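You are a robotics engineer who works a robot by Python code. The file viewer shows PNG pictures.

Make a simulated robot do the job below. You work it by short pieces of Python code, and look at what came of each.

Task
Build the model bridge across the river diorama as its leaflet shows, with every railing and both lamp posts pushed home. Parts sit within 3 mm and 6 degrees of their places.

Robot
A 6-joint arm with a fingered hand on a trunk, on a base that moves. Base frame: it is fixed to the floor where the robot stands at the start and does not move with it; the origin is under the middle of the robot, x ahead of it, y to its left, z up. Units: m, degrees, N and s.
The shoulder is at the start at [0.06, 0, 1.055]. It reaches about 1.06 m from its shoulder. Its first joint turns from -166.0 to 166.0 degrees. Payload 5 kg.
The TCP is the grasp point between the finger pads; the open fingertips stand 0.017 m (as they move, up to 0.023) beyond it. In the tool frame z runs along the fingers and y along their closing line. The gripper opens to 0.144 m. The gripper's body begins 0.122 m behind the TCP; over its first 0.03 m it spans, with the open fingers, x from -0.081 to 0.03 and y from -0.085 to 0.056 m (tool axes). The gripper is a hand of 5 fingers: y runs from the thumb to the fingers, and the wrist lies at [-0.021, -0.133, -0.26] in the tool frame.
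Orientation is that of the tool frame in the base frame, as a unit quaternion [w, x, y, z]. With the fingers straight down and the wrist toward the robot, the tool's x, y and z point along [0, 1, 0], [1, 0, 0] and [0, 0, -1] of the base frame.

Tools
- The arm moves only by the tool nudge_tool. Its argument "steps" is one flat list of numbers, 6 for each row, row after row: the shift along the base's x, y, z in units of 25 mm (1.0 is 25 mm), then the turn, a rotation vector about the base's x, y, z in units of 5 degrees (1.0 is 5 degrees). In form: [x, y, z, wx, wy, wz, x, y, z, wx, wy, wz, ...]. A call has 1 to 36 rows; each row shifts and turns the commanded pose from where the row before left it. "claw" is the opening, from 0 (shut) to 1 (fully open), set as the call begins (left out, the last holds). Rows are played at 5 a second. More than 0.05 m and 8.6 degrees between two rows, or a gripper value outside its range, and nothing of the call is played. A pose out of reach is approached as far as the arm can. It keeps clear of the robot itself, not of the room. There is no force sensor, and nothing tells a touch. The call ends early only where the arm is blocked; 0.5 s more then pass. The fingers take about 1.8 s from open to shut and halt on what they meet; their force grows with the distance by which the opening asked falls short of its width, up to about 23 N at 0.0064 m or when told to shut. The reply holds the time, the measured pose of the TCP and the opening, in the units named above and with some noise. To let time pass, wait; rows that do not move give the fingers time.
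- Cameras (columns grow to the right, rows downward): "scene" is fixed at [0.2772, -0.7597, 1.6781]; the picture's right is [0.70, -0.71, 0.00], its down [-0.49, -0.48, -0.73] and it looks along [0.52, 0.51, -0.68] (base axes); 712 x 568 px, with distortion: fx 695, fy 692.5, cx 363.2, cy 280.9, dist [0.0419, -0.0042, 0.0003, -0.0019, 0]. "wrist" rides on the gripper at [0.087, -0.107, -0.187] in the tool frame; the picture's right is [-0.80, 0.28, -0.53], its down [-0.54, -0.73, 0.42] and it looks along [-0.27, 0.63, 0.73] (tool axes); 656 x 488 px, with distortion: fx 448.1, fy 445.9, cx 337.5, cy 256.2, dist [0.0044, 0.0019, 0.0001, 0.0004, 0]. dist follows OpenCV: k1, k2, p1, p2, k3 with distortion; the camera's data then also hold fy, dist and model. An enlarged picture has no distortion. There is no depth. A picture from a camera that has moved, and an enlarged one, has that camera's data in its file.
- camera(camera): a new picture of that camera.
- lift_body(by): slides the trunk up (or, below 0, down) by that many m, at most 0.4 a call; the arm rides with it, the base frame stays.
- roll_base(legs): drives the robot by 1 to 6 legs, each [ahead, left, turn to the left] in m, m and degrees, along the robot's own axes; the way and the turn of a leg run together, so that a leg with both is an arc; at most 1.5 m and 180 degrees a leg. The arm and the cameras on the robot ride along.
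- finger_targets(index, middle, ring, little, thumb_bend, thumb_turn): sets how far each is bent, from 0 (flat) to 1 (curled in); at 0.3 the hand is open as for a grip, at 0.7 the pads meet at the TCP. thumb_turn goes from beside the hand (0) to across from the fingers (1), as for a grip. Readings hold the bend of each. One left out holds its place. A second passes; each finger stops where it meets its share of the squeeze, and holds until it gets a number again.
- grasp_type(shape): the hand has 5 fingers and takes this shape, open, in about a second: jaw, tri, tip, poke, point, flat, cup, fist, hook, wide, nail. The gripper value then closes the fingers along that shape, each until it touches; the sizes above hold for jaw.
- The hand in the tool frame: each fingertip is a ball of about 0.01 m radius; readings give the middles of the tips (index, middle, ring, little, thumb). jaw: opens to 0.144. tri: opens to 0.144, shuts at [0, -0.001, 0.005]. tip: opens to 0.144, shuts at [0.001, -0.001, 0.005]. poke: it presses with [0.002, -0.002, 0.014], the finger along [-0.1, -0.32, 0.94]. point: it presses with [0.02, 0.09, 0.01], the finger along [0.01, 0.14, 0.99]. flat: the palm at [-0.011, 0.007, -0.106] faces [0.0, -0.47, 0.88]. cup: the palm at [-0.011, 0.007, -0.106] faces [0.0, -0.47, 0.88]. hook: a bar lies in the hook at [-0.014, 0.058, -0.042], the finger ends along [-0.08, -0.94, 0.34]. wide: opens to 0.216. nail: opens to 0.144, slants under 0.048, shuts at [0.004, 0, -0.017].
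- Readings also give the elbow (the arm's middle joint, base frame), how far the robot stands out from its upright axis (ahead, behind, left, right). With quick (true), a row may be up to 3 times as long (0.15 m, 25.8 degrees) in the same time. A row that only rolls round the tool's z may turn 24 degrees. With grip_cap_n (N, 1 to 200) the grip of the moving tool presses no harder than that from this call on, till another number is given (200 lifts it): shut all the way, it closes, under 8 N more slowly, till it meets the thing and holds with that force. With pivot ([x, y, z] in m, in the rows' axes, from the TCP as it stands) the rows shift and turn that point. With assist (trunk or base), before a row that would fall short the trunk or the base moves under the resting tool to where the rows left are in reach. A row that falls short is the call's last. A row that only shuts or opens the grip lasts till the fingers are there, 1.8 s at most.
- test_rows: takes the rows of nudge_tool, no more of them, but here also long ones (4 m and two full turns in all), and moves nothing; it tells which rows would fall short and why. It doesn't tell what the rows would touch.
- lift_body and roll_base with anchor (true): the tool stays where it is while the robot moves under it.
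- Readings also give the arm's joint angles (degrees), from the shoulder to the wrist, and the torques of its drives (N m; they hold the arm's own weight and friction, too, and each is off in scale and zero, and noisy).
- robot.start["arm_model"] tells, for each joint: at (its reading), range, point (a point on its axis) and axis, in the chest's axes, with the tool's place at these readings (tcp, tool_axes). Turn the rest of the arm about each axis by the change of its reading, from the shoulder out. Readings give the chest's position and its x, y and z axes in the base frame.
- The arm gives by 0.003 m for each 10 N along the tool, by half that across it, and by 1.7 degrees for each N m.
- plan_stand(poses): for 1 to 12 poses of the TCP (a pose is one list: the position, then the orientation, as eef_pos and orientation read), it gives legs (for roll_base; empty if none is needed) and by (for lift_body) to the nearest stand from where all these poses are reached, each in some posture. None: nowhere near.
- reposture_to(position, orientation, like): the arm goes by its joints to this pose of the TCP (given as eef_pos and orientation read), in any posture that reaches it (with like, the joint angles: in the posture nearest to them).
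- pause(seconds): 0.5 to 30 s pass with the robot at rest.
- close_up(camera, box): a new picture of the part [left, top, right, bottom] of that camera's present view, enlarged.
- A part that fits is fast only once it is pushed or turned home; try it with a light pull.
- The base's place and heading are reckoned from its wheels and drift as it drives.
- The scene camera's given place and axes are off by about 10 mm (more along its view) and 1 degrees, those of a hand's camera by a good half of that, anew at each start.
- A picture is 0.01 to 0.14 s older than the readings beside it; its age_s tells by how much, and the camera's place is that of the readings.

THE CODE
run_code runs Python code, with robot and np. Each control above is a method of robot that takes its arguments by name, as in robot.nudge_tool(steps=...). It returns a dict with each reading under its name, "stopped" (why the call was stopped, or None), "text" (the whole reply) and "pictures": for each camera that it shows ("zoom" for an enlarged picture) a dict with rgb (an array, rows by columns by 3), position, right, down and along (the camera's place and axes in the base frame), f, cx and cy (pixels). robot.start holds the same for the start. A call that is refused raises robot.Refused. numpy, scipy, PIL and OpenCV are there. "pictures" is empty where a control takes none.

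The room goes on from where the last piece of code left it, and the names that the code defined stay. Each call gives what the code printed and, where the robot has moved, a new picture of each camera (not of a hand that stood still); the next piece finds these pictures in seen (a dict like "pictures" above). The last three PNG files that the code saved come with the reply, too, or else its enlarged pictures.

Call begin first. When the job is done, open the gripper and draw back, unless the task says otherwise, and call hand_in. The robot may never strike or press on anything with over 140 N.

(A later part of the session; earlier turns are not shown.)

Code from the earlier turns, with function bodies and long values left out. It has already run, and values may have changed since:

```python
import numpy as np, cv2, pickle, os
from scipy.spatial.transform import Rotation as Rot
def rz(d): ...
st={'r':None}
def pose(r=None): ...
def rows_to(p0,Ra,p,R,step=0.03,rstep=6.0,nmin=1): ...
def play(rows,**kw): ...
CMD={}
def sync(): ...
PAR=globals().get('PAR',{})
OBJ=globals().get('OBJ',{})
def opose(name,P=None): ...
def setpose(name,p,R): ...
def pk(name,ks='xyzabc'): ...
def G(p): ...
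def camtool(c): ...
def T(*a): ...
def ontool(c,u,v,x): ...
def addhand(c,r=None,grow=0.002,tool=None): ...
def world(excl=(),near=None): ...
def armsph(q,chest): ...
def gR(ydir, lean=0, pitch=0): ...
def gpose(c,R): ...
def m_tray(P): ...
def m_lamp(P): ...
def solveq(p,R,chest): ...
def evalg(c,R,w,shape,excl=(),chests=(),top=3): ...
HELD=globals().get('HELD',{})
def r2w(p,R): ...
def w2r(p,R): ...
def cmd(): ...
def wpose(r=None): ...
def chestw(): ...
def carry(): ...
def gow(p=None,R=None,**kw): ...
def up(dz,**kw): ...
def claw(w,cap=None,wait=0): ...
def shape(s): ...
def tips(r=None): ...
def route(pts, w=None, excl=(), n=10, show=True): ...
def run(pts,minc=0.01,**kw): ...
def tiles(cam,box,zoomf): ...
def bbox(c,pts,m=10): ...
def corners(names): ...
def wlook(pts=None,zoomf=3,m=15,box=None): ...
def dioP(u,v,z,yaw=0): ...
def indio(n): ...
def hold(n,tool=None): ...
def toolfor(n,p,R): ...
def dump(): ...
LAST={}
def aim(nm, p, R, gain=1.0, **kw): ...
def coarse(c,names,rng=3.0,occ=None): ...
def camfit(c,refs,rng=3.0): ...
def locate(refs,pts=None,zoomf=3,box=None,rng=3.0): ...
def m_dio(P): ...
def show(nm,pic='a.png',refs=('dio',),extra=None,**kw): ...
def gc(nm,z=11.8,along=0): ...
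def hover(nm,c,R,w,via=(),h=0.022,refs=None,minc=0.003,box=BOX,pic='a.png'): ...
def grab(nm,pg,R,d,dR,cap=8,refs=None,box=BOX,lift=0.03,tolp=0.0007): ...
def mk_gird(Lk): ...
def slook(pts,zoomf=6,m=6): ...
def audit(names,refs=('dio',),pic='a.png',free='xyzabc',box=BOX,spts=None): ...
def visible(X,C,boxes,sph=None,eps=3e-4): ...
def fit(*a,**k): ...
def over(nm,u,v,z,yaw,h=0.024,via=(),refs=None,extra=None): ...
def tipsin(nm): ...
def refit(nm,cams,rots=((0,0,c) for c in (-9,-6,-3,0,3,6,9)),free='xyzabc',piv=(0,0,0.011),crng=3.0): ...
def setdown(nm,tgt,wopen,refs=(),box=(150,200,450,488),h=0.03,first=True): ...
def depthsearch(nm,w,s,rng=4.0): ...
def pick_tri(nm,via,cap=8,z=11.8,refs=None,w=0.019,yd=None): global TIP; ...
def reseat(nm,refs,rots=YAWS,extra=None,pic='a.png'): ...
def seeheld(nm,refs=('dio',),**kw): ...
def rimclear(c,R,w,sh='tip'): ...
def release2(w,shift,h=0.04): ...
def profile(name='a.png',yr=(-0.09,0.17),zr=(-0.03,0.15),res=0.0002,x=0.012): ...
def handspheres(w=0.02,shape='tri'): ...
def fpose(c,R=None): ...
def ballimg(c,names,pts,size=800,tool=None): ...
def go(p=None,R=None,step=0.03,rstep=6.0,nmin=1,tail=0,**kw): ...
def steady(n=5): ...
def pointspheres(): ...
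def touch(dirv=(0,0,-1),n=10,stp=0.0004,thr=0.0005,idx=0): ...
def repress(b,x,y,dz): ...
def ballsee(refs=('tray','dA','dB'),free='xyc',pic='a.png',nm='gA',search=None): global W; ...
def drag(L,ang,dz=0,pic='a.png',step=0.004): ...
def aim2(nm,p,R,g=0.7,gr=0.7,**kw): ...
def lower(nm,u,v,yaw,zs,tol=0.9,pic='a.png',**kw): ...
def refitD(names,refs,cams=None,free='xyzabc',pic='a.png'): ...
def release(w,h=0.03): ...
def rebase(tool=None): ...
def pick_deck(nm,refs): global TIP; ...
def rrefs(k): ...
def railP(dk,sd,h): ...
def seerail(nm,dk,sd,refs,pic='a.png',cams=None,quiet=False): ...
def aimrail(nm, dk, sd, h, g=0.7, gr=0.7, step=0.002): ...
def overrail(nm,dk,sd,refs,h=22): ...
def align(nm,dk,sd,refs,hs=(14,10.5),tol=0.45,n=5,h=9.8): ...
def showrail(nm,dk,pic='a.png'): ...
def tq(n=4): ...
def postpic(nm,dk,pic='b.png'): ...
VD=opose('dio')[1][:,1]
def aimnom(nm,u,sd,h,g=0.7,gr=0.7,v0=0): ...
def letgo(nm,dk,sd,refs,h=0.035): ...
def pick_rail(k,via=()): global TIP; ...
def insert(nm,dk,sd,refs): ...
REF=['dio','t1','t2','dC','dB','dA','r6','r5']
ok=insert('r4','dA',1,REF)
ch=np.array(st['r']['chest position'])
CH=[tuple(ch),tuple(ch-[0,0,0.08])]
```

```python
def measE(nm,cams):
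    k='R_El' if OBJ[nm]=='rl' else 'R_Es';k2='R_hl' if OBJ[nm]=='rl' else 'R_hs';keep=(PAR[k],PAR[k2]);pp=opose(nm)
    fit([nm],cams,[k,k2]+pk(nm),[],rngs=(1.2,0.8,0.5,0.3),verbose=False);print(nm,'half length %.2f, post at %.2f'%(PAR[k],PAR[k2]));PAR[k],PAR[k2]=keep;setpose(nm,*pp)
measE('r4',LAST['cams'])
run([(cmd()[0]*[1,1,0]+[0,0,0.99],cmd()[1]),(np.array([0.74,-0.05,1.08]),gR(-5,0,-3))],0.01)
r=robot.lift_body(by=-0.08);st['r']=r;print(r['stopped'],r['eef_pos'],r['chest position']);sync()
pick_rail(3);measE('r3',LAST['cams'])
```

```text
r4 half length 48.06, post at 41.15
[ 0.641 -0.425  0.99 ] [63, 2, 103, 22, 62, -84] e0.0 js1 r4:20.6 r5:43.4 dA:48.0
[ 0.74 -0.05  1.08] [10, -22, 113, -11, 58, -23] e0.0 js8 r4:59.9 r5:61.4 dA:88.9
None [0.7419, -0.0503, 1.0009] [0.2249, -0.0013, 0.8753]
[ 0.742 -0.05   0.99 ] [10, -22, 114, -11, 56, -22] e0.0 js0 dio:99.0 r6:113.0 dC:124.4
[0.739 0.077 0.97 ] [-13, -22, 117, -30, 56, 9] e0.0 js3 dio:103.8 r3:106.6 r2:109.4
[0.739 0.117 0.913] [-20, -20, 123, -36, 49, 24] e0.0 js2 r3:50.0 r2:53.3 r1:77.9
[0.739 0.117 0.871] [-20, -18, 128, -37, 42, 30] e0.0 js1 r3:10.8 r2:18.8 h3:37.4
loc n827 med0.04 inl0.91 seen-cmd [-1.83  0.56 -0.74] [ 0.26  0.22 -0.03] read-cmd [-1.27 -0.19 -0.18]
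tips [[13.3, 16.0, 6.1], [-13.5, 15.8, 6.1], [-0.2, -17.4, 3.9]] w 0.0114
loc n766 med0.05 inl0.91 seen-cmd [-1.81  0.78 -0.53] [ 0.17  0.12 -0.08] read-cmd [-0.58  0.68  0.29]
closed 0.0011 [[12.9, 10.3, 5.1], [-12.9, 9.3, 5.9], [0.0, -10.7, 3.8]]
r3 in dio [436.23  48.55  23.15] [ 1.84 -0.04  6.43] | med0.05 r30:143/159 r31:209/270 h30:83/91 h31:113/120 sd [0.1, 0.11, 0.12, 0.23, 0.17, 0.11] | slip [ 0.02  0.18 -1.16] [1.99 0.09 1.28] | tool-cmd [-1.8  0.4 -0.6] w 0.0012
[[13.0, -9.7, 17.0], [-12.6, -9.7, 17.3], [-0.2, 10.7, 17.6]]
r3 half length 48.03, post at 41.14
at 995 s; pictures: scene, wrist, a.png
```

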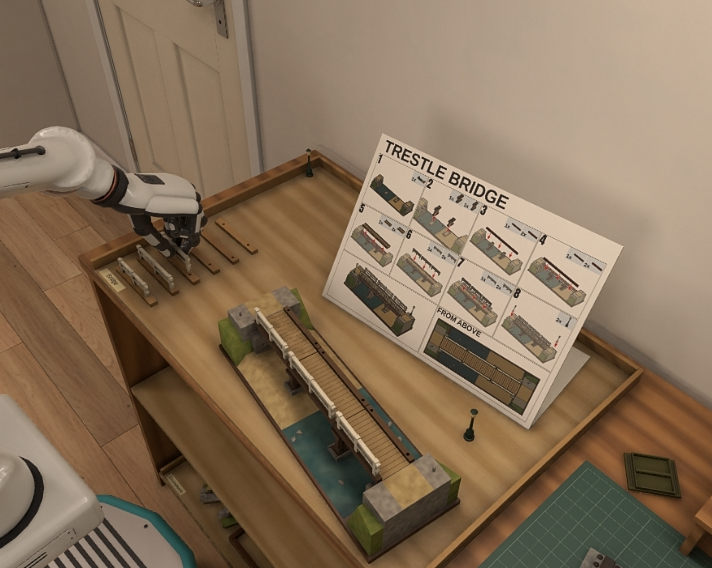

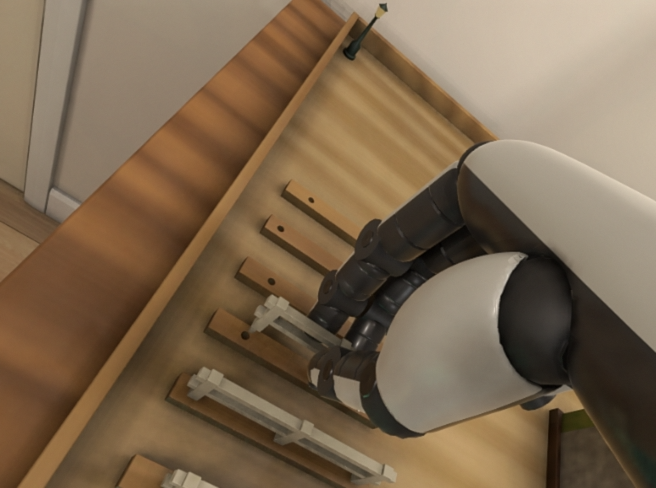

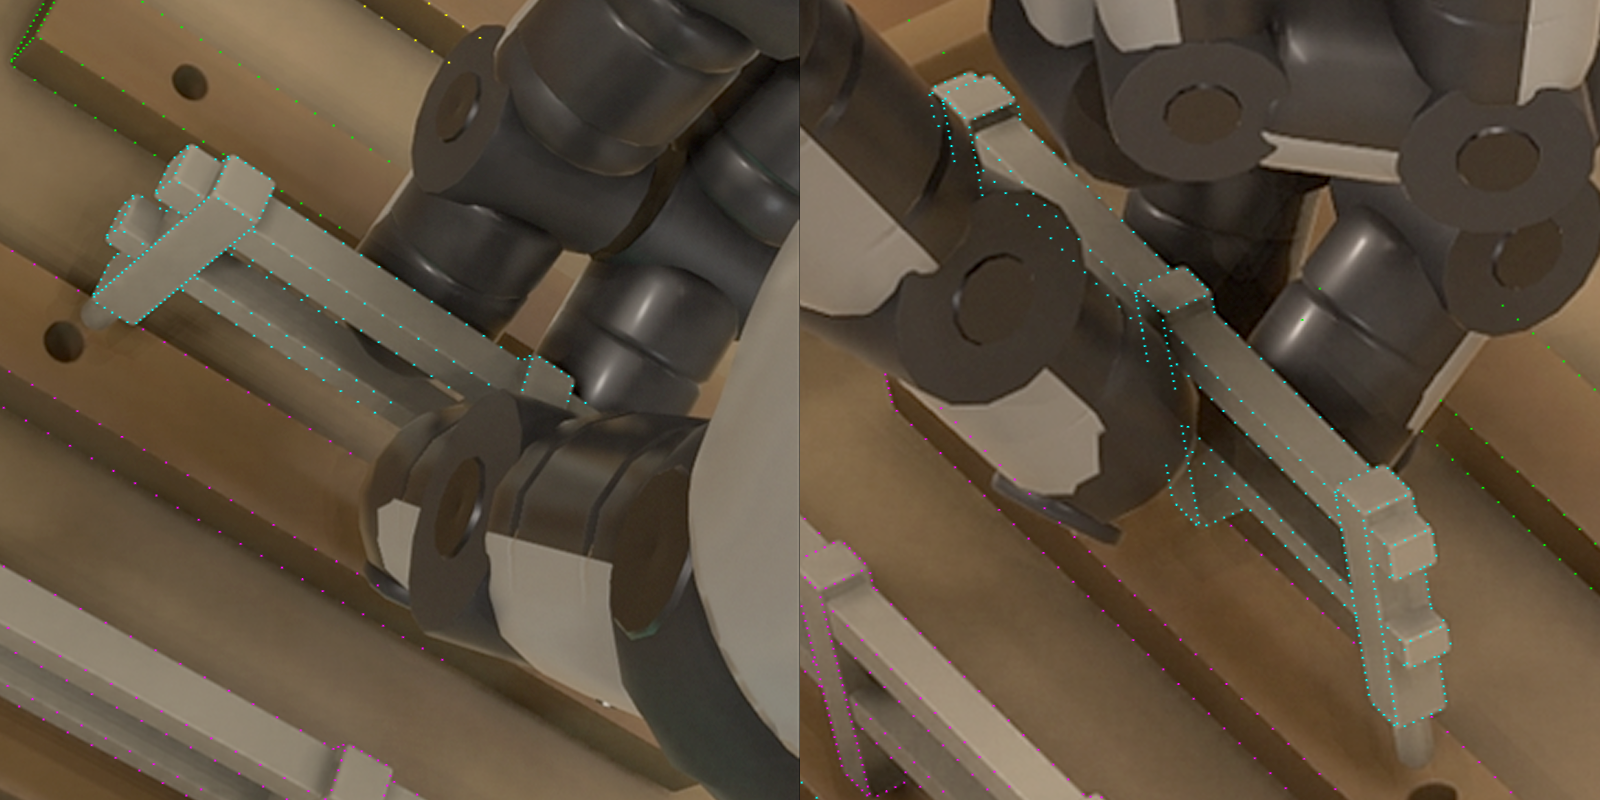

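```python
REF=['dio','t1','t2','dC','dB','dA','r6','r5','r4']
E=overrail('r3','dC',-1,REF)
ok=insert('r3','dC',-1,REF);print(ok)
```

```text
[0.739 0.116 0.895] [-20, -20, 125, -37, 46, 27] e0.0 js1 r2:16.9 part-h3:18.4 h3:25.9
[0.739 0.066 0.99 ] [-11, -23, 115, -29, 58, 5] e0.0 js2 r2:49.0 part-r2:49.5 part-h3:63.9
[ 0.741 -0.215  0.99 ] [34, -14, 108, 6, 56, -47] e0.0 js6 part-r6:50.7 r6:55.1 part-r5:64.6
[ 0.741 -0.215  0.94 ] [34, -14, 115, 10, 48, -48] e0.0 js1 part-dC:21.9 part-dB:23.6 r6:25.2
pins(du,dv,h) [[2.01, 0.01, 22.56], [2.08, -1.79, 19.74]] rail ang [-0.13 -2.03  1.12] | deck [113.67   0.33  70.01] [ 0.66 -0.04 -0.11] | r30:141/155 r31:216/271 dC0:208/228 dC1:237/252 | slip [0.87 0.25 0.72] [-0.34  2.02 -0.71] | tool-cmd [ 1.   0.7 -0.2] w 0.0001
pins(du,dv,h) [[-0.12, 0.28, 14.71], [-0.12, 0.22, 14.65]] rail ang [-0.14 -0.06 -0.11] | deck [113.66   0.32  69.99] [ 0.67 -0.02 -0.16] | r30:135/154 r31:210/279 dC0:187/194 dC1:214/227 | slip [ 0.06 -0.07 -0.09] [ 0.08  0.06 -0.03] | tool-cmd [0.8 0.6 0.3] w 0.0001
pins(du,dv,h) [[-1.08, -2.57, 10.56], [-0.91, 2.76, 10.81]] rail ang [-0.54  0.15 -3.9 ] | deck [113.69   0.28  69.96] [ 0.59 -0.06 -0.18] | r30:145/164 r31:224/312 dC0:180/187 dC1:192/209 | slip [-0.06 -0.08 -0.51] [-0.21 -0.67  3.74] | tool-cmd [ 0.6 -0.4 -0. ] w 0.0014
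pins(du,dv,h) [[0.85, -0.85, 10.45], [0.88, 1.36, 10.55]] rail ang [-0.    0.04 -1.67] | deck [113.66   0.33  69.99] [ 0.65 -0.04 -0.13] | r30:139/160 r31:224/271 dC0:201/213 dC1:199/217 | slip [-0.03  0.07  0.15] [-0.03  0.02  0.03] | tool-cmd [0.7 0.9 0.8] w 0.0014
pins(du,dv,h) [[-0.97, 0.16, 8.42], [-0.92, 0.95, 11.15]] rail ang [ 0.6   1.88 -0.66] | deck [113.67   0.33  69.98] [ 0.67 -0.03 -0.13] | r30:144/157 r31:230/293 dC0:200/212 dC1:195/211 | slip [-0.81 -0.15  0.26] [ 0.73 -1.74 -0.15] | tool-cmd [0.4 0.7 0.7] w 0.0006
pins(du,dv,h) [[0.54, 0.53, 9.45], [0.55, 0.62, 10.58]] rail ang [ 0.48  0.73 -0.19] | deck [113.75   0.27  69.91] [ 0.58 -0.06 -0.13] | r30:145/160 r31:229/271 dC0:200/209 dC1:195/214 | slip [-0.06  0.08  0.14] [-0.02 -0.06  0.02] | tool-cmd [0.3 1.8 1. ] w 0.0006
pins(du,dv,h) [[-0.14, 1.41, 9.39], [-0.13, 0.22, 9.88]] rail ang [0.36 0.24 0.7 ] | deck [113.77   0.23  69.88] [ 0.52 -0.09 -0.13] | r30:143/160 r31:230/287 dC0:202/209 dC1:195/211 | slip [-0.28 -0.23  0.01] [ 0.13  0.16 -0.9 ] | tool-cmd [0.  1.8 0.6] w 0.0013
pins(du,dv,h) [[-0.07, -0.29, 9.66], [-0.07, -0.75, 10.03]] rail ang [-0.29  0.17  0.19] | deck [113.76   0.23  69.88] [ 0.52 -0.09 -0.14] | r30:149/164 r31:231/312 dC0:201/207 dC1:193/211 | slip [ 0.01 -0.04 -0.04] [ 0.03  0.   -0.  ] | tool-cmd [0.7 1.7 0.6] w 0.0013
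not aligned
False
at 1011 s; pictures: scene, wrist, a.png
```

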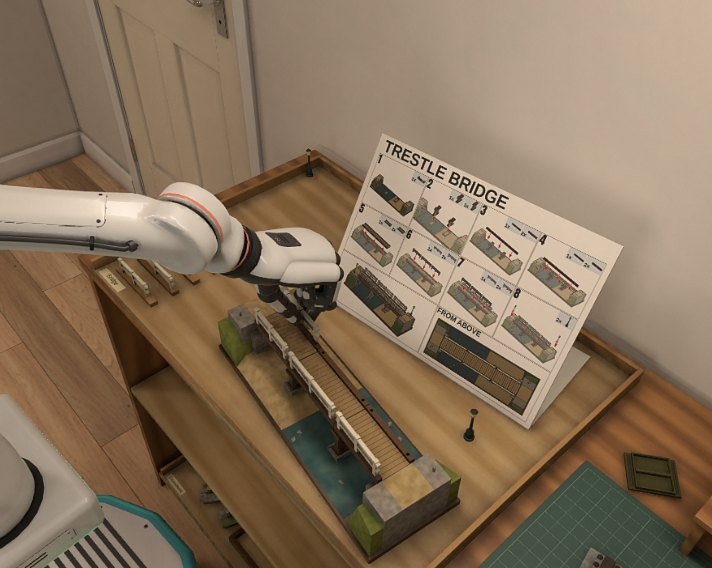

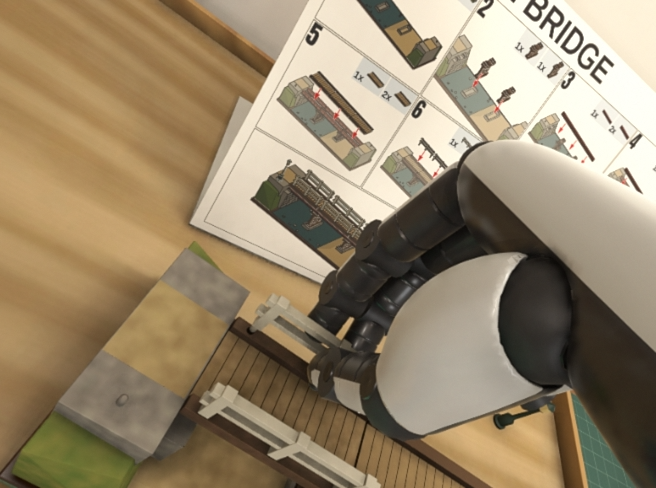

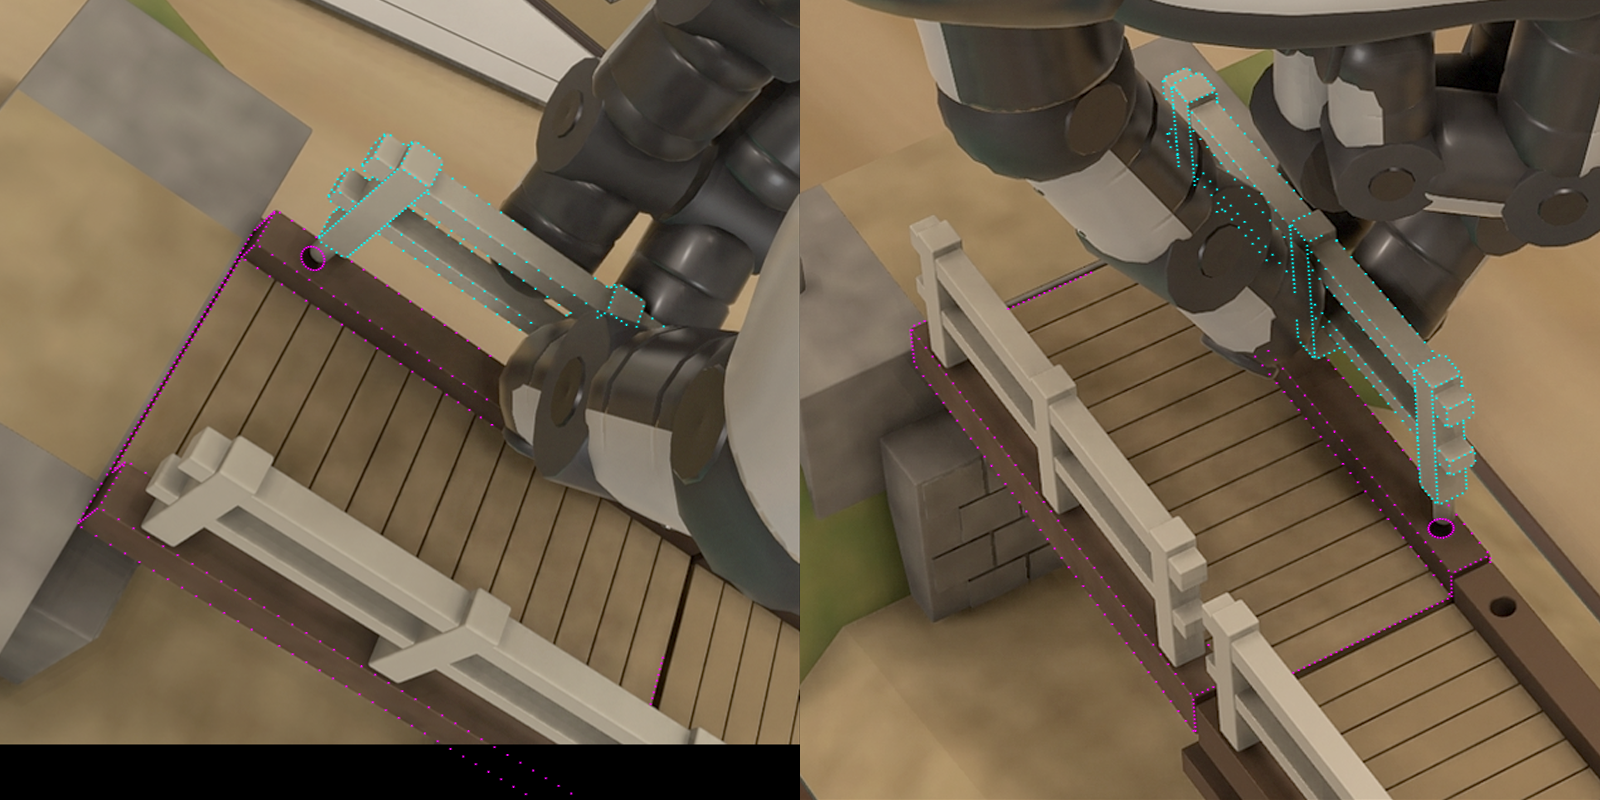

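```python
def align(nm,dk,sd,refs,hs=(14,10.8),tol=0.5,n=7,h=10.0):
    E=LAST['E']
    for i,z in enumerate(hs): aimrail(nm,dk,sd,z,gr=1.0 if i==0 else 0.7,step=0.003);E=seerail(nm,dk,sd,refs,pic=None)
    for i in range(n):
        if np.abs(E[:,:2]).max()<tol and abs(indio(nm)[1][0])<1.2 and E[:,2].max()<11.5 and np.ptp(E[:,2])<1.0: return True
        aimrail(nm,dk,sd,h+0.3*(i%2),g=0.55,gr=0.7);E=seerail(nm,dk,sd,refs,pic=None)
    return np.abs(E[:,:2]).max()<tol*1.4
def insert(nm,dk,sd,refs,hs=(14,10.8)):
    if not align(nm,dk,sd,refs,hs): showrail(nm,dk);print('not aligned');return False
    a0=indio(dk)[1][0]
    for z in(7.3,5.0,2.5,0.4):
        aimrail(nm,dk,sd,z,g=0.3,gr=0.3);E=seerail(nm,dk,sd,refs,pic=None)
        if abs(E[:,2]-z).max()>1.4 or abs(indio(dk)[1][0]-a0)>1.2 or abs(E[:,:2]).max()>1.3: showrail(nm,dk);print('stopped at',z);return False
    gow(cmd()[0]+[0,0,-0.0018-max(0,E[:,2].mean())/1000]-sd*VD*0.0003,step=0.001);E=seerail(nm,dk,sd,refs,pic=None)
    showrail(nm,dk);return E[:,2].max()<0.5
ok=insert('r3','dC',-1,REF,hs=());print(ok)
```

```text
pins(du,dv,h) [[-0.61, 0.03, 10.49], [-0.61, 0.23, 10.33]] rail ang [ 0.21 -0.19 -0.28] | deck [113.77   0.25  69.87] [ 0.54 -0.08 -0.13] | r30:142/161 r31:220/285 dC0:205/214 dC1:195/212 | slip [ 0.02  0.01 -0.04] [-0.02  0.03 -0.06] | tool-cmd [0.3 1.  1. ] w 0.0013
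pins(du,dv,h) [[0.79, -0.13, 9.82], [0.79, 0.08, 9.73]] rail ang [ 0.23 -0.11 -0.27] | deck [113.74   0.28  69.9 ] [ 0.59 -0.05 -0.13] | r30:150/165 r31:235/283 dC0:201/207 dC1:199/212 | slip [ 0.01 -0.04 -0.06] [ 0.02 -0.01  0.02] | tool-cmd [0.8 2.  0.4] w 0.0013
pins(du,dv,h) [[-0.12, 0.64, 10.21], [-0.1, -1.33, 10.08]] rail ang [-1.2  -0.17  1.24] | deck [113.77   0.26  69.89] [ 0.57 -0.07 -0.13] | r30:143/160 r31:213/271 dC0:201/213 dC1:196/213 | slip [0.17 0.03 0.22] [-1.02  0.3  -0.95] | tool-cmd [0.7 1.4 0.7] w 0.0005
pins(du,dv,h) [[-0.26, -0.23, 9.9], [-0.26, -0.75, 10.02]] rail ang [-0.48  0.03  0.21] | deck [113.7    0.27  69.96] [ 0.57 -0.05 -0.15] | r30:139/158 r31:212/283 dC0:202/210 dC1:197/215 | slip [ 0.01 -0.05 -0.06] [ 0.06 -0.01  0.01] | tool-cmd [1.  1.1 0.4] w 0.0005
pins(du,dv,h) [[0.3, 0.04, 10.02], [0.3, 0.22, 10.41]] rail ang [ 0.25  0.24 -0.25] | deck [113.66   0.35  69.98] [ 0.7  -0.03 -0.12] | r30:136/153 r31:218/272 dC0:196/209 dC1:201/217 | slip [ 0.03 -0.04 -0.13] [-0.05  0.   -0.04] | tool-cmd [1.  1.6 0.5] w 0.0
pins(du,dv,h) [[0.41, 0.56, 7.68], [0.44, 0.1, 5.59]] rail ang [ 0.13 -1.58  0.39] | deck [113.8    0.38  69.96] [ 0.7  -0.12  0.09] | r30:140/154 r31:210/269 dC0:184/193 dC1:186/208 | slip [0.77 0.25 0.12] [-0.19  1.8  -0.63] | tool-cmd [ 0.4  1.  -0.1] w 0.0
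stopped at 7.3
False
at 1018 s; pictures: scene, wrist, a.png
```

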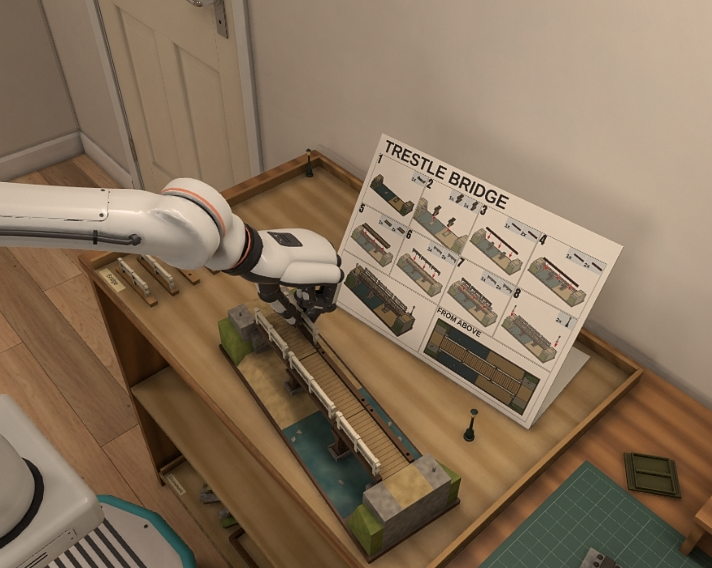

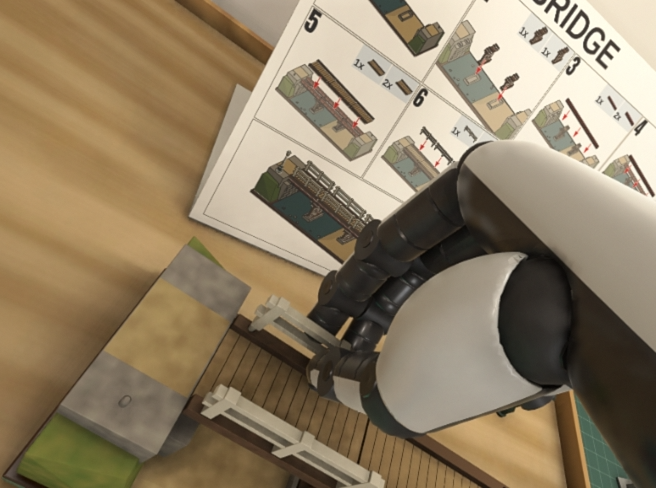

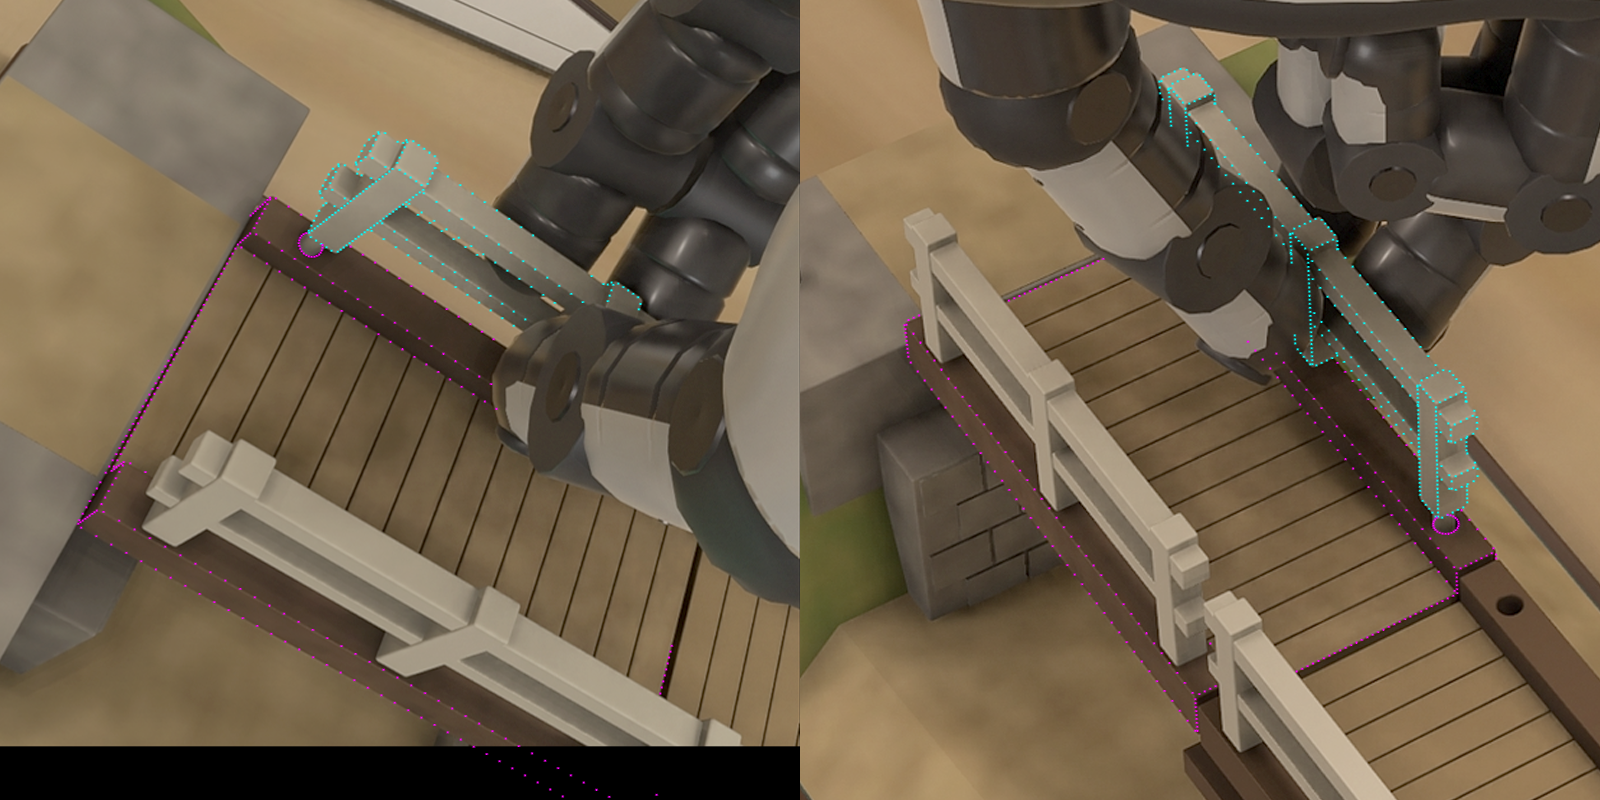

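```python
def finish(nm,dk,sd,refs,zs=(5.0,2.5,0.4)):
    a0=indio(dk)[1][0]
    for z in zs:
        aimrail(nm,dk,sd,z,g=0.3,gr=0.65);E=seerail(nm,dk,sd,refs,pic=None)
        if abs(E[:,2].mean()-z)>1.2 or np.ptp(E[:,2])>3 or abs(indio(dk)[1][0]-a0)>1.2 or abs(E[:,:2]).max()>1.3: showrail(nm,dk);print('stopped at',z);return False
    gow(cmd()[0]+[0,0,-0.0018-max(0,E[:,2].mean())/1000]-sd*VD*0.0003,step=0.001);E=seerail(nm,dk,sd,refs,pic=None)
    showrail(nm,dk);return E[:,2].max()<0.5
def insert(nm,dk,sd,refs,hs=(14,10.8)):
    if not align(nm,dk,sd,refs,hs): showrail(nm,dk);print('not aligned');return False
    aimrail(nm,dk,sd,7.2,g=0.3,gr=0.3);E=seerail(nm,dk,sd,refs,pic=None)
    if E[:,2].max()>8.4 or abs(E[:,:2]).max()>1.3: showrail(nm,dk);print('stopped at entry');return False
    return finish(nm,dk,sd,refs)
ok=finish('r3','dC',-1,REF);print(ok)
```

```text
pins(du,dv,h) [[0.47, 0.29, 5.1], [0.47, -0.39, 4.8]] rail ang [ 0.13 -0.29  0.71] | deck [113.83   0.41  70.05] [ 0.6  -0.08  0.24] | r30:142/156 r31:216/274 dC0:163/174 dC1:178/205 | slip [-0.13 -0.21 -0.14] [ 0.43 -0.39 -0.35] | tool-cmd [ 0.8  1.4 -0.3] w 0.0
pins(du,dv,h) [[-0.17, -0.03, 2.66], [-0.17, -0.37, 2.82]] rail ang [0.05 0.04 0.27] | deck [113.66   0.36  69.9 ] [ 0.78 -0.07  0.03] | r30:148/155 r31:212/275 dC0:180/187 dC1:169/196 | slip [-0.19 -0.13 -0.27] [-0.17 -0.39  0.4 ] | tool-cmd [ 1.   0.7 -0.5] w 0.0006
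pins(du,dv,h) [[0.37, -0.38, 0.52], [0.37, -0.05, 0.47]] rail ang [-0.07 -0.08 -0.25] | deck [113.64   0.37  69.99] [ 0.75 -0.04 -0.02] | r30:146/154 r31:220/283 dC0:174/179 dC1:159/180 | slip [0.02 0.09 0.12] [-0.07  0.24  0.01] | tool-cmd [ 1.   1.2 -0.2] w 0.0006
pins(du,dv,h) [[0.42, -0.37, 0.51], [0.42, -0.02, 0.43]] rail ang [-0.03 -0.1  -0.23] | deck [113.72   0.46  69.97] [ 0.84 -0.06  0.02] | r30:147/154 r31:222/284 dC0:157/165 dC1:159/180 | slip [-0.1   0.04 -0.13] [0.1  0.05 0.01] | tool-cmd [1.3 1.4 1.9] w 0.0007
False
at 1023 s; pictures: scene, wrist, a.png
```

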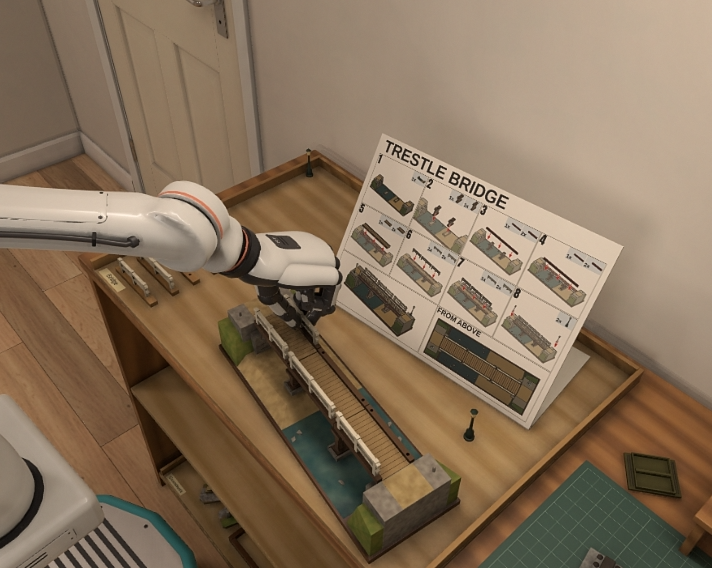

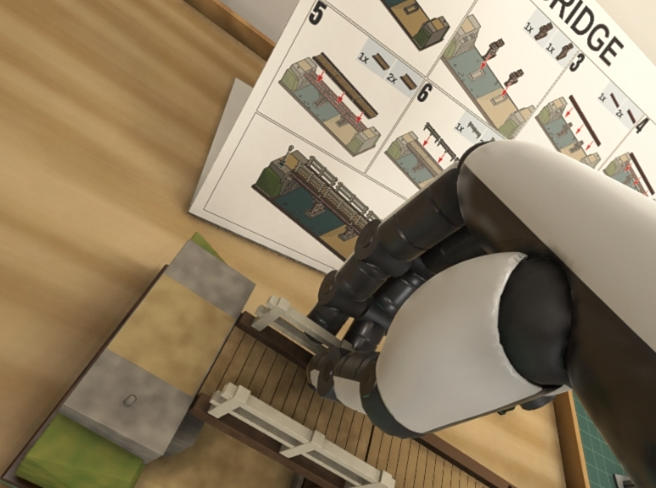

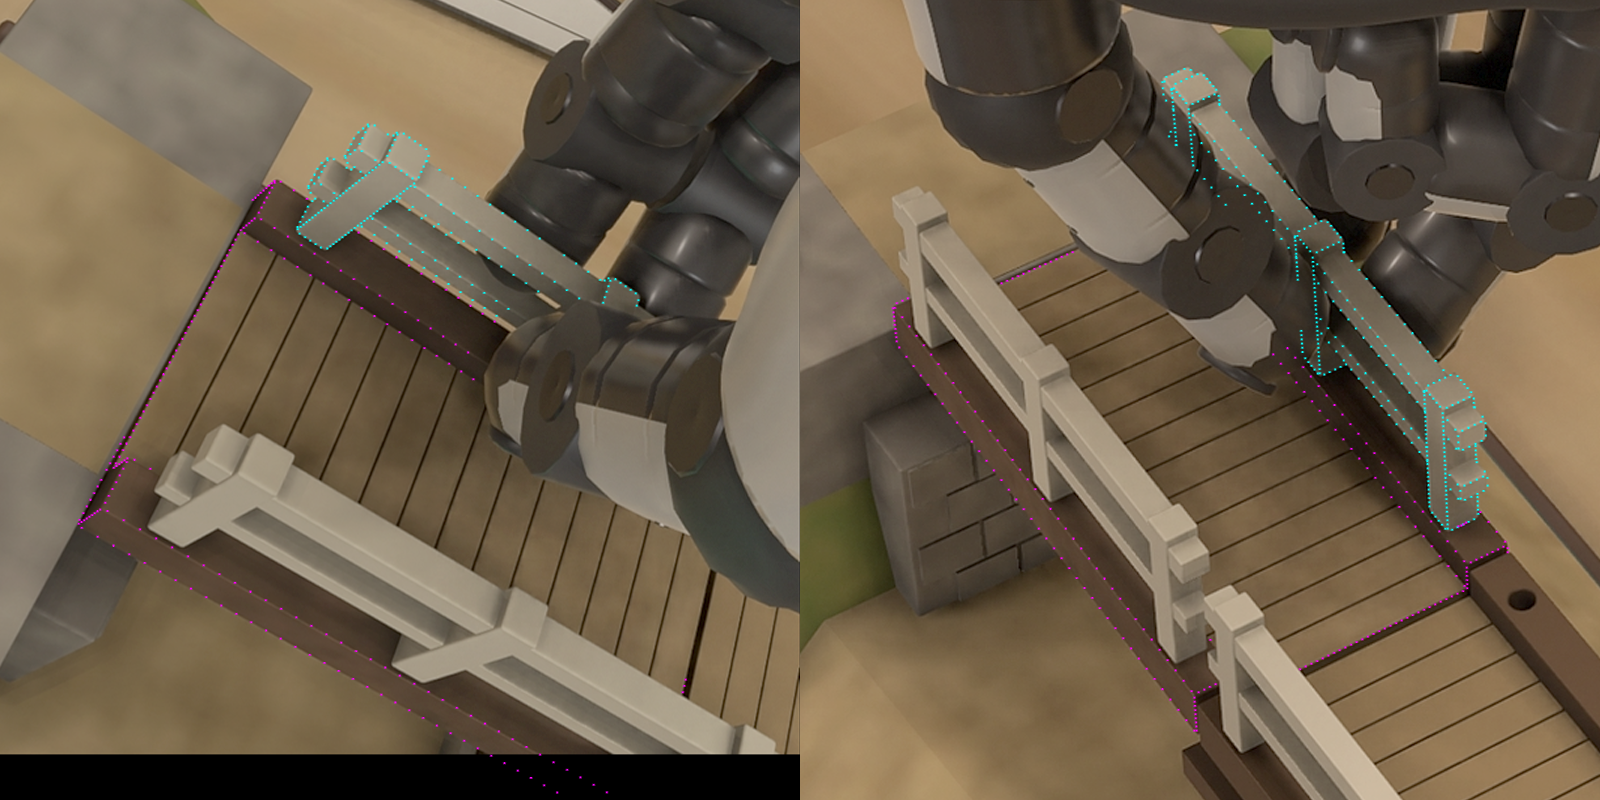

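```python
print(indio('r3'),indio('r6'))
up(0.0016);E=letgo('r3','dC',-1,REF,h=0.05)
cams=LAST['cams'];setpose('dC',*dioP(113.6,0.2,70.0,0))
refitD(['dC','r3','r6'],['dio','t1','dB','r5'],cams)
```

```text
(array([114.13, -25.27,  85.55]), array([-0.03, -0.1 , -0.23])) (array([113.94,  25.73,  85.64]), array([-0.15, -0.12, -0.05]))
pins(du,dv,h) [[0.45, -0.45, 0.45], [0.45, -0.02, 0.34]] rail ang [-0.08 -0.13 -0.38] | deck [113.77   0.37  70.02] [ 0.69 -0.05 -0.07] | r30:205/232 r31:235/290 dC0:209/225 dC1:218/227 | slip | tool-cmd [1.3 1.2 0.5] w 0.0116
  dC [113.79   0.5   70.04] [ 0.63 -0.03 -0.02] 0:206/221 1:217/227
  r3 [114.22 -25.21  85.65] [-0.11 -0.11 -0.32] 0:205/233 1:235/290
  r6 [114.09  25.95  85.7 ] [-0.08 -0.09  0.01] 0:202/227 1:295/319
at 1029 s; pictures: scene, wrist, a.png
```

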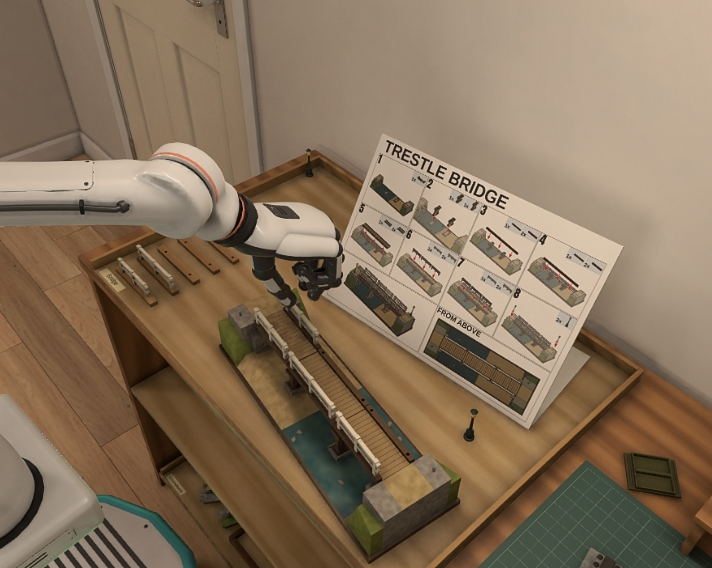

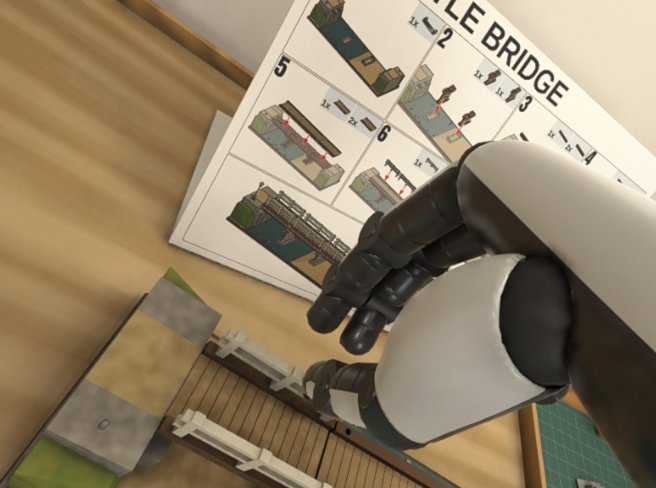

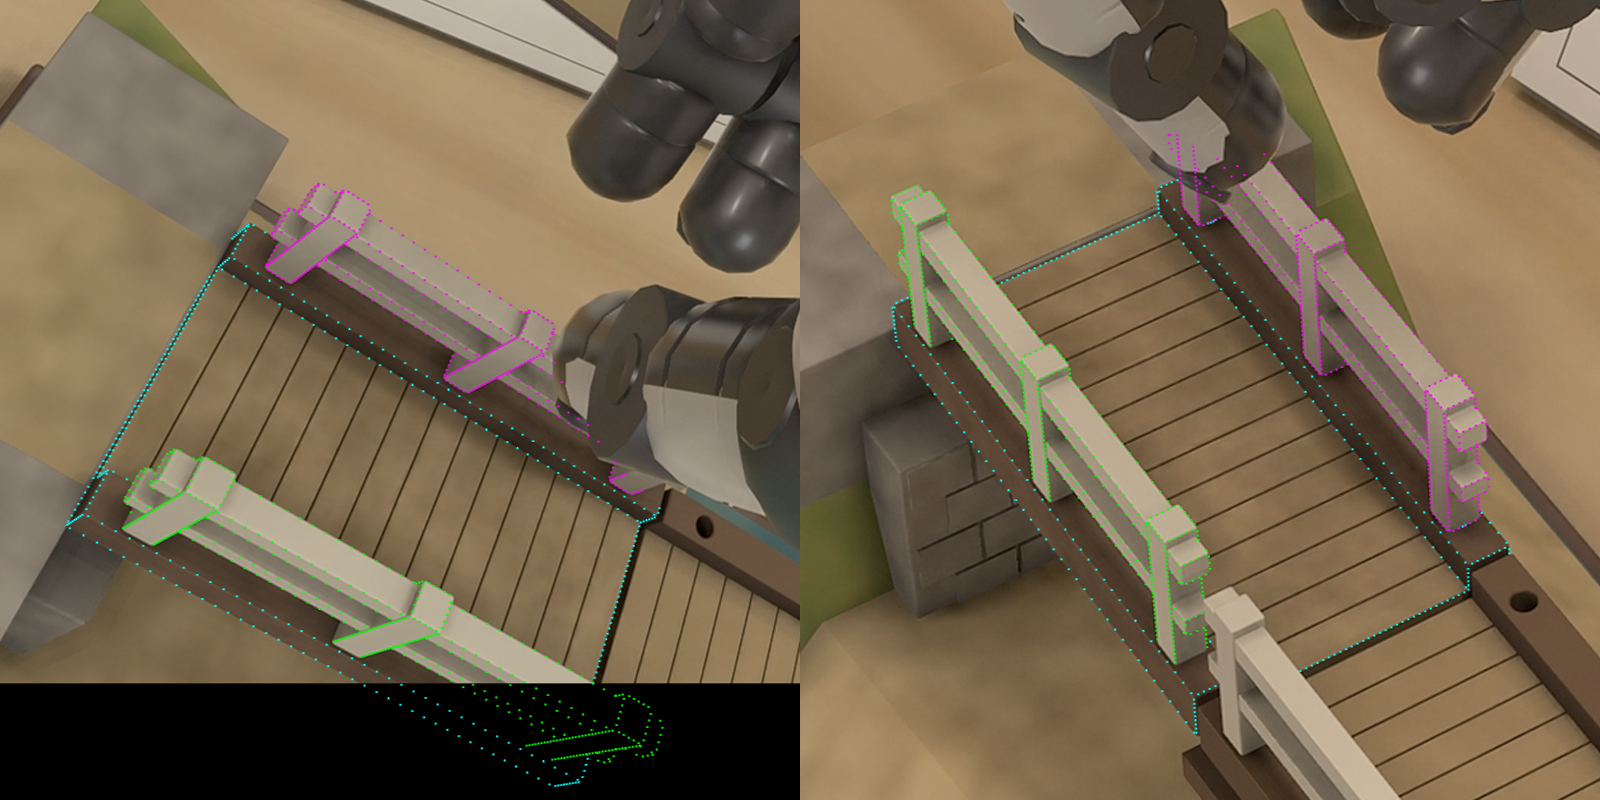

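```python
PAR['dC.a']=0.1
pick_rail(2)
```

```text
[ 0.741 -0.215  0.99 ] [33, -15, 108, 3, 56, -45] e0.0 js0 r3:31.4 r6:40.1 dC:59.8
[0.697 0.08  0.97 ] [-16, -29, 122, -32, 59, 11] e0.0 js6 r3:46.9 r6:46.9 dC:75.3
[0.697 0.12  0.913] [-23, -26, 128, -39, 52, 27] e0.0 js2 r2:50.0 r1:53.3 h2:79.1
[0.697 0.12  0.871] [-23, -25, 133, -40, 45, 33] e0.0 js1 r2:10.8 r1:18.7 h2:37.4
MISS [ 0.0216 -0.1403  0.0108] 2.9 None
MISS [ 0.0205 -0.1791  0.0634] 2.9 None
MISS [ 0.0205 -0.1791  0.1053] 2.9 None
loc n110 med0.05 inl0.75 seen-cmd [  21.13 -179.1   105.65] [-0.59 -0.31 -2.84] read-cmd [  21.13 -179.24  105.8 ]
tips [[11.3, 17.0, 5.9], [-12.5, 17.2, 6.2], [0.3, -17.4, 5.2]] w 0.0116
MISS [ 0.0417 -0.3582  0.217 ] 5.81 None
MISS [ 0.0418 -0.3579  0.2359] 5.81 None
loc n111 med0.05 inl0.77 seen-cmd [  42.4  -357.89  236.  ] [-1.19 -0.63 -5.68] read-cmd [  42.37 -357.99  236.15]
MISS [ 0.063  -0.5367  0.369 ] 8.73 None
closed 0.0 [[12.5, 6.0, 5.1], [-12.9, 5.7, 5.2], [-0.4, -6.4, 3.5]]
MISS [ 0.0629 -0.5369  0.3695] 8.73 None
r2 in dio [258.56  30.98 155.75] [-1.68  1.15  6.41] | med0.06 r20:13/144 sd [3.97, 5.56, 7.44, 1.89, 7.86, 4.88] | slip [-1.94  0.19 -0.59] [-1.32 -0.5  -1.55] | tool-cmd [  63.4 -536.9  369. ] w 0.0
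refit {(0, 'r2'): (21, 162)} [719.7, -61.1, 967.3, -1.1, 2.1, 84.9]
r2 in dio [259.24  30.51 158.8 ] [-0.35  2.84  6.54] | med0.07 r20:20/162 sd [2.96, 4.6, 5.87, 2.44, 4.57, 3.03] | slip [ 0.31 -1.11 -1.55] [ 0.73 -0.83  0.73] | tool-cmd [  63.4 -536.7  369. ] w 0.0
[[13.2, -6.5, 15.6], [-12.2, -5.5, 14.5], [0.6, 6.3, 16.1]]
at 1041 s; pictures: scene, wrist, a.png
```

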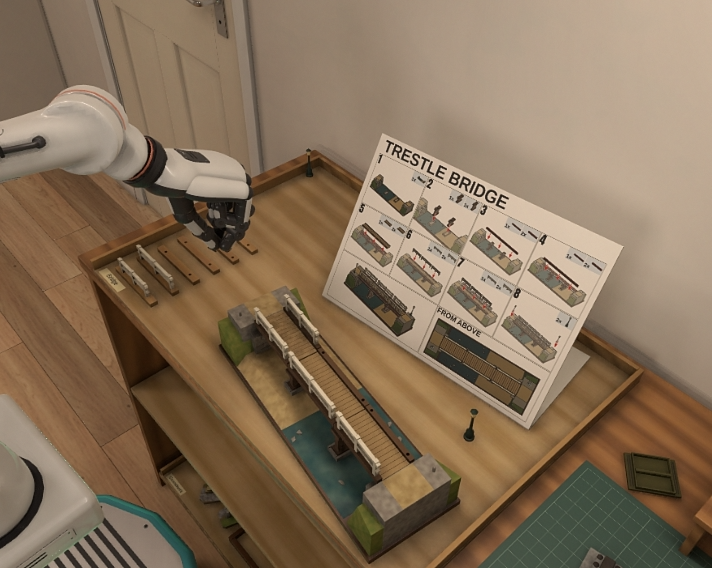

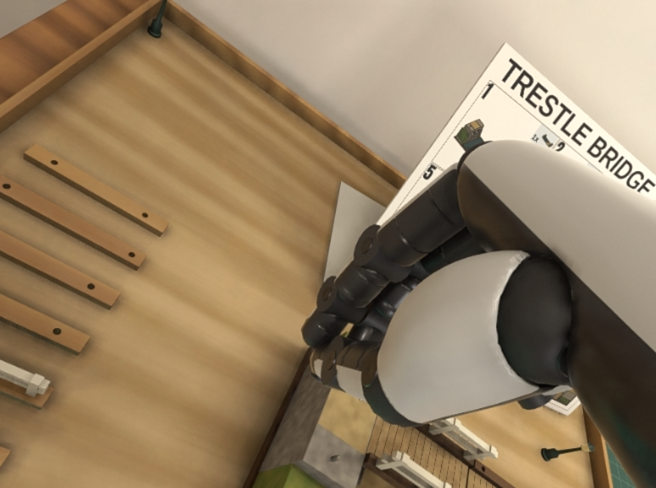

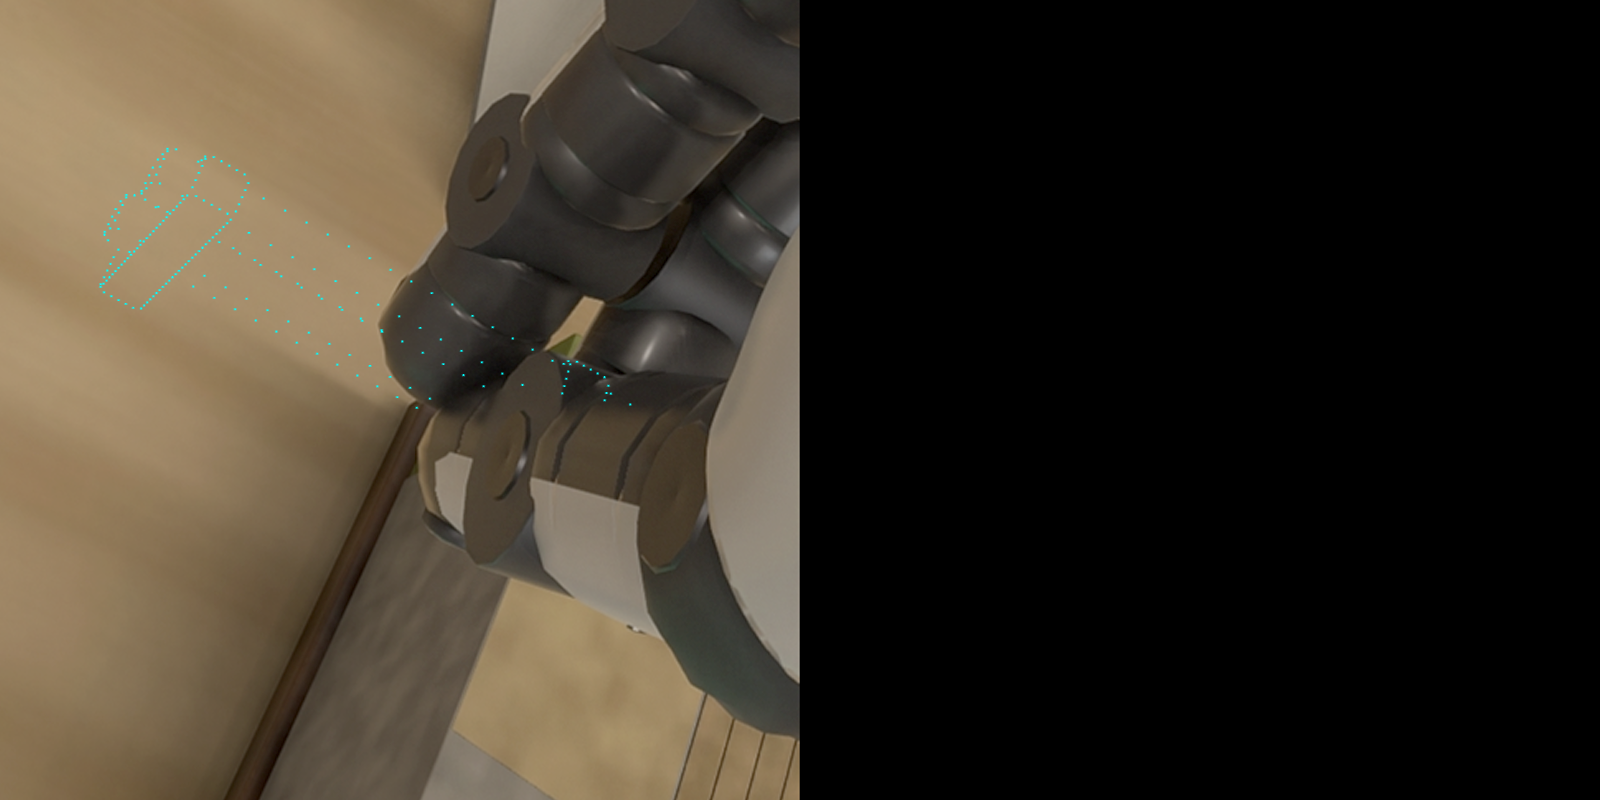

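```python
def go(p=None,R=None,step=0.03,rstep=6.0,nmin=1,tail=0,**kw):
    p=CMD['p'] if p is None else np.array(p,float); R=CMD['R'] if R is None else R
    r=play(rows_to(CMD['p'],CMD['R'],p,R,step,rstep,nmin)+[[0]*6]*tail,**kw)
    CMD['p'],CMD['R']=p.copy(),R.copy()
    p1,R1=pose(); e=np.linalg.norm(p1-p); er=np.degrees(Rot.from_matrix(R@R1.T).magnitude())
    if r['stopped'] or e>0.012 or er>2.5:
        CMD['p'],CMD['R']=p1,R1; raise RuntimeError('MISS %s %.1f %s'%((p1-p).round(4),er,r['text']))
    return r
HELD.clear();setpose('r2',np.array([0.6969,0.1201,0.819]),rz(85.3));sync();print(st['r']['text'])
R=gR(-4.7,0,-3);pg=gpose(gc('r2',18.7),R)
rows=rows_to(*cmd(),np.array([0.697,0.08,0.97]),R,0.03,6,1)+rows_to(np.array([0.697,0.08,0.97]),R,pg,R,0.03,6,1)
print(robot.test_rows(steps=[float(a) for r_ in rows for a in r_])['text'])
```

```text
t: 1041.9
eef_pos: [0.718, -0.0588, 0.9889]
orientation: [0.026, 0.751, 0.659, 0.016]
grip_width: 0.0
shape: tri
bend: [0.71, 0.71, 1.0, 1.0, 0.7, 1.0]
fingertips: [[0.0125, 0.006, 0.0051], [-0.0129, 0.0057, 0.0052], [-0.0358, -0.0065, -0.093], [-0.0529, -0.0069, -0.0997], [-0.0004, -0.0064, 0.0035]]
joint angles: [11.0, -26.2, 0.0, 117.3, -12.4, 56.6, -20.1]
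joint torques: [-2.11, -9.82, 1.88, -14.39, 0.29, -2.94, 0.1]
elbow: [0.1649, 0.0206, 1.2096]
trunk travel left (down, up): [-0.284, 0.306]
robot x, y, heading: [0.2228, -0.0026, -0.4]
stands out: [0.555, 0.319, 0.319, 0.319]
chest position: [0.2248, -0.0013, 0.8753]
chest axes: [[1.0, -0.0051, -0.0001], [0.0051, 1.0, -0.0003], [0.0001, 0.0003, 1.0]]
would fall short: row 1, 2, 3, 4, 5, 6, 7, 8, 9, 10 (row 1: the arm would meet the robot's body; short by 0.026 m and 1.0 degrees; another posture of the arm reaches the last pose; with assist the robot looks for a place from which the rows are in reach)
fingertips at the last pose, as now bent (base frame): [[0.705, 0.131, 0.838], [0.702, 0.106, 0.838], [0.684, 0.085, 0.935], [0.681, 0.068, 0.942], [0.692, 0.12, 0.838]]
at 1042 s; pictures: scene, wrist
```

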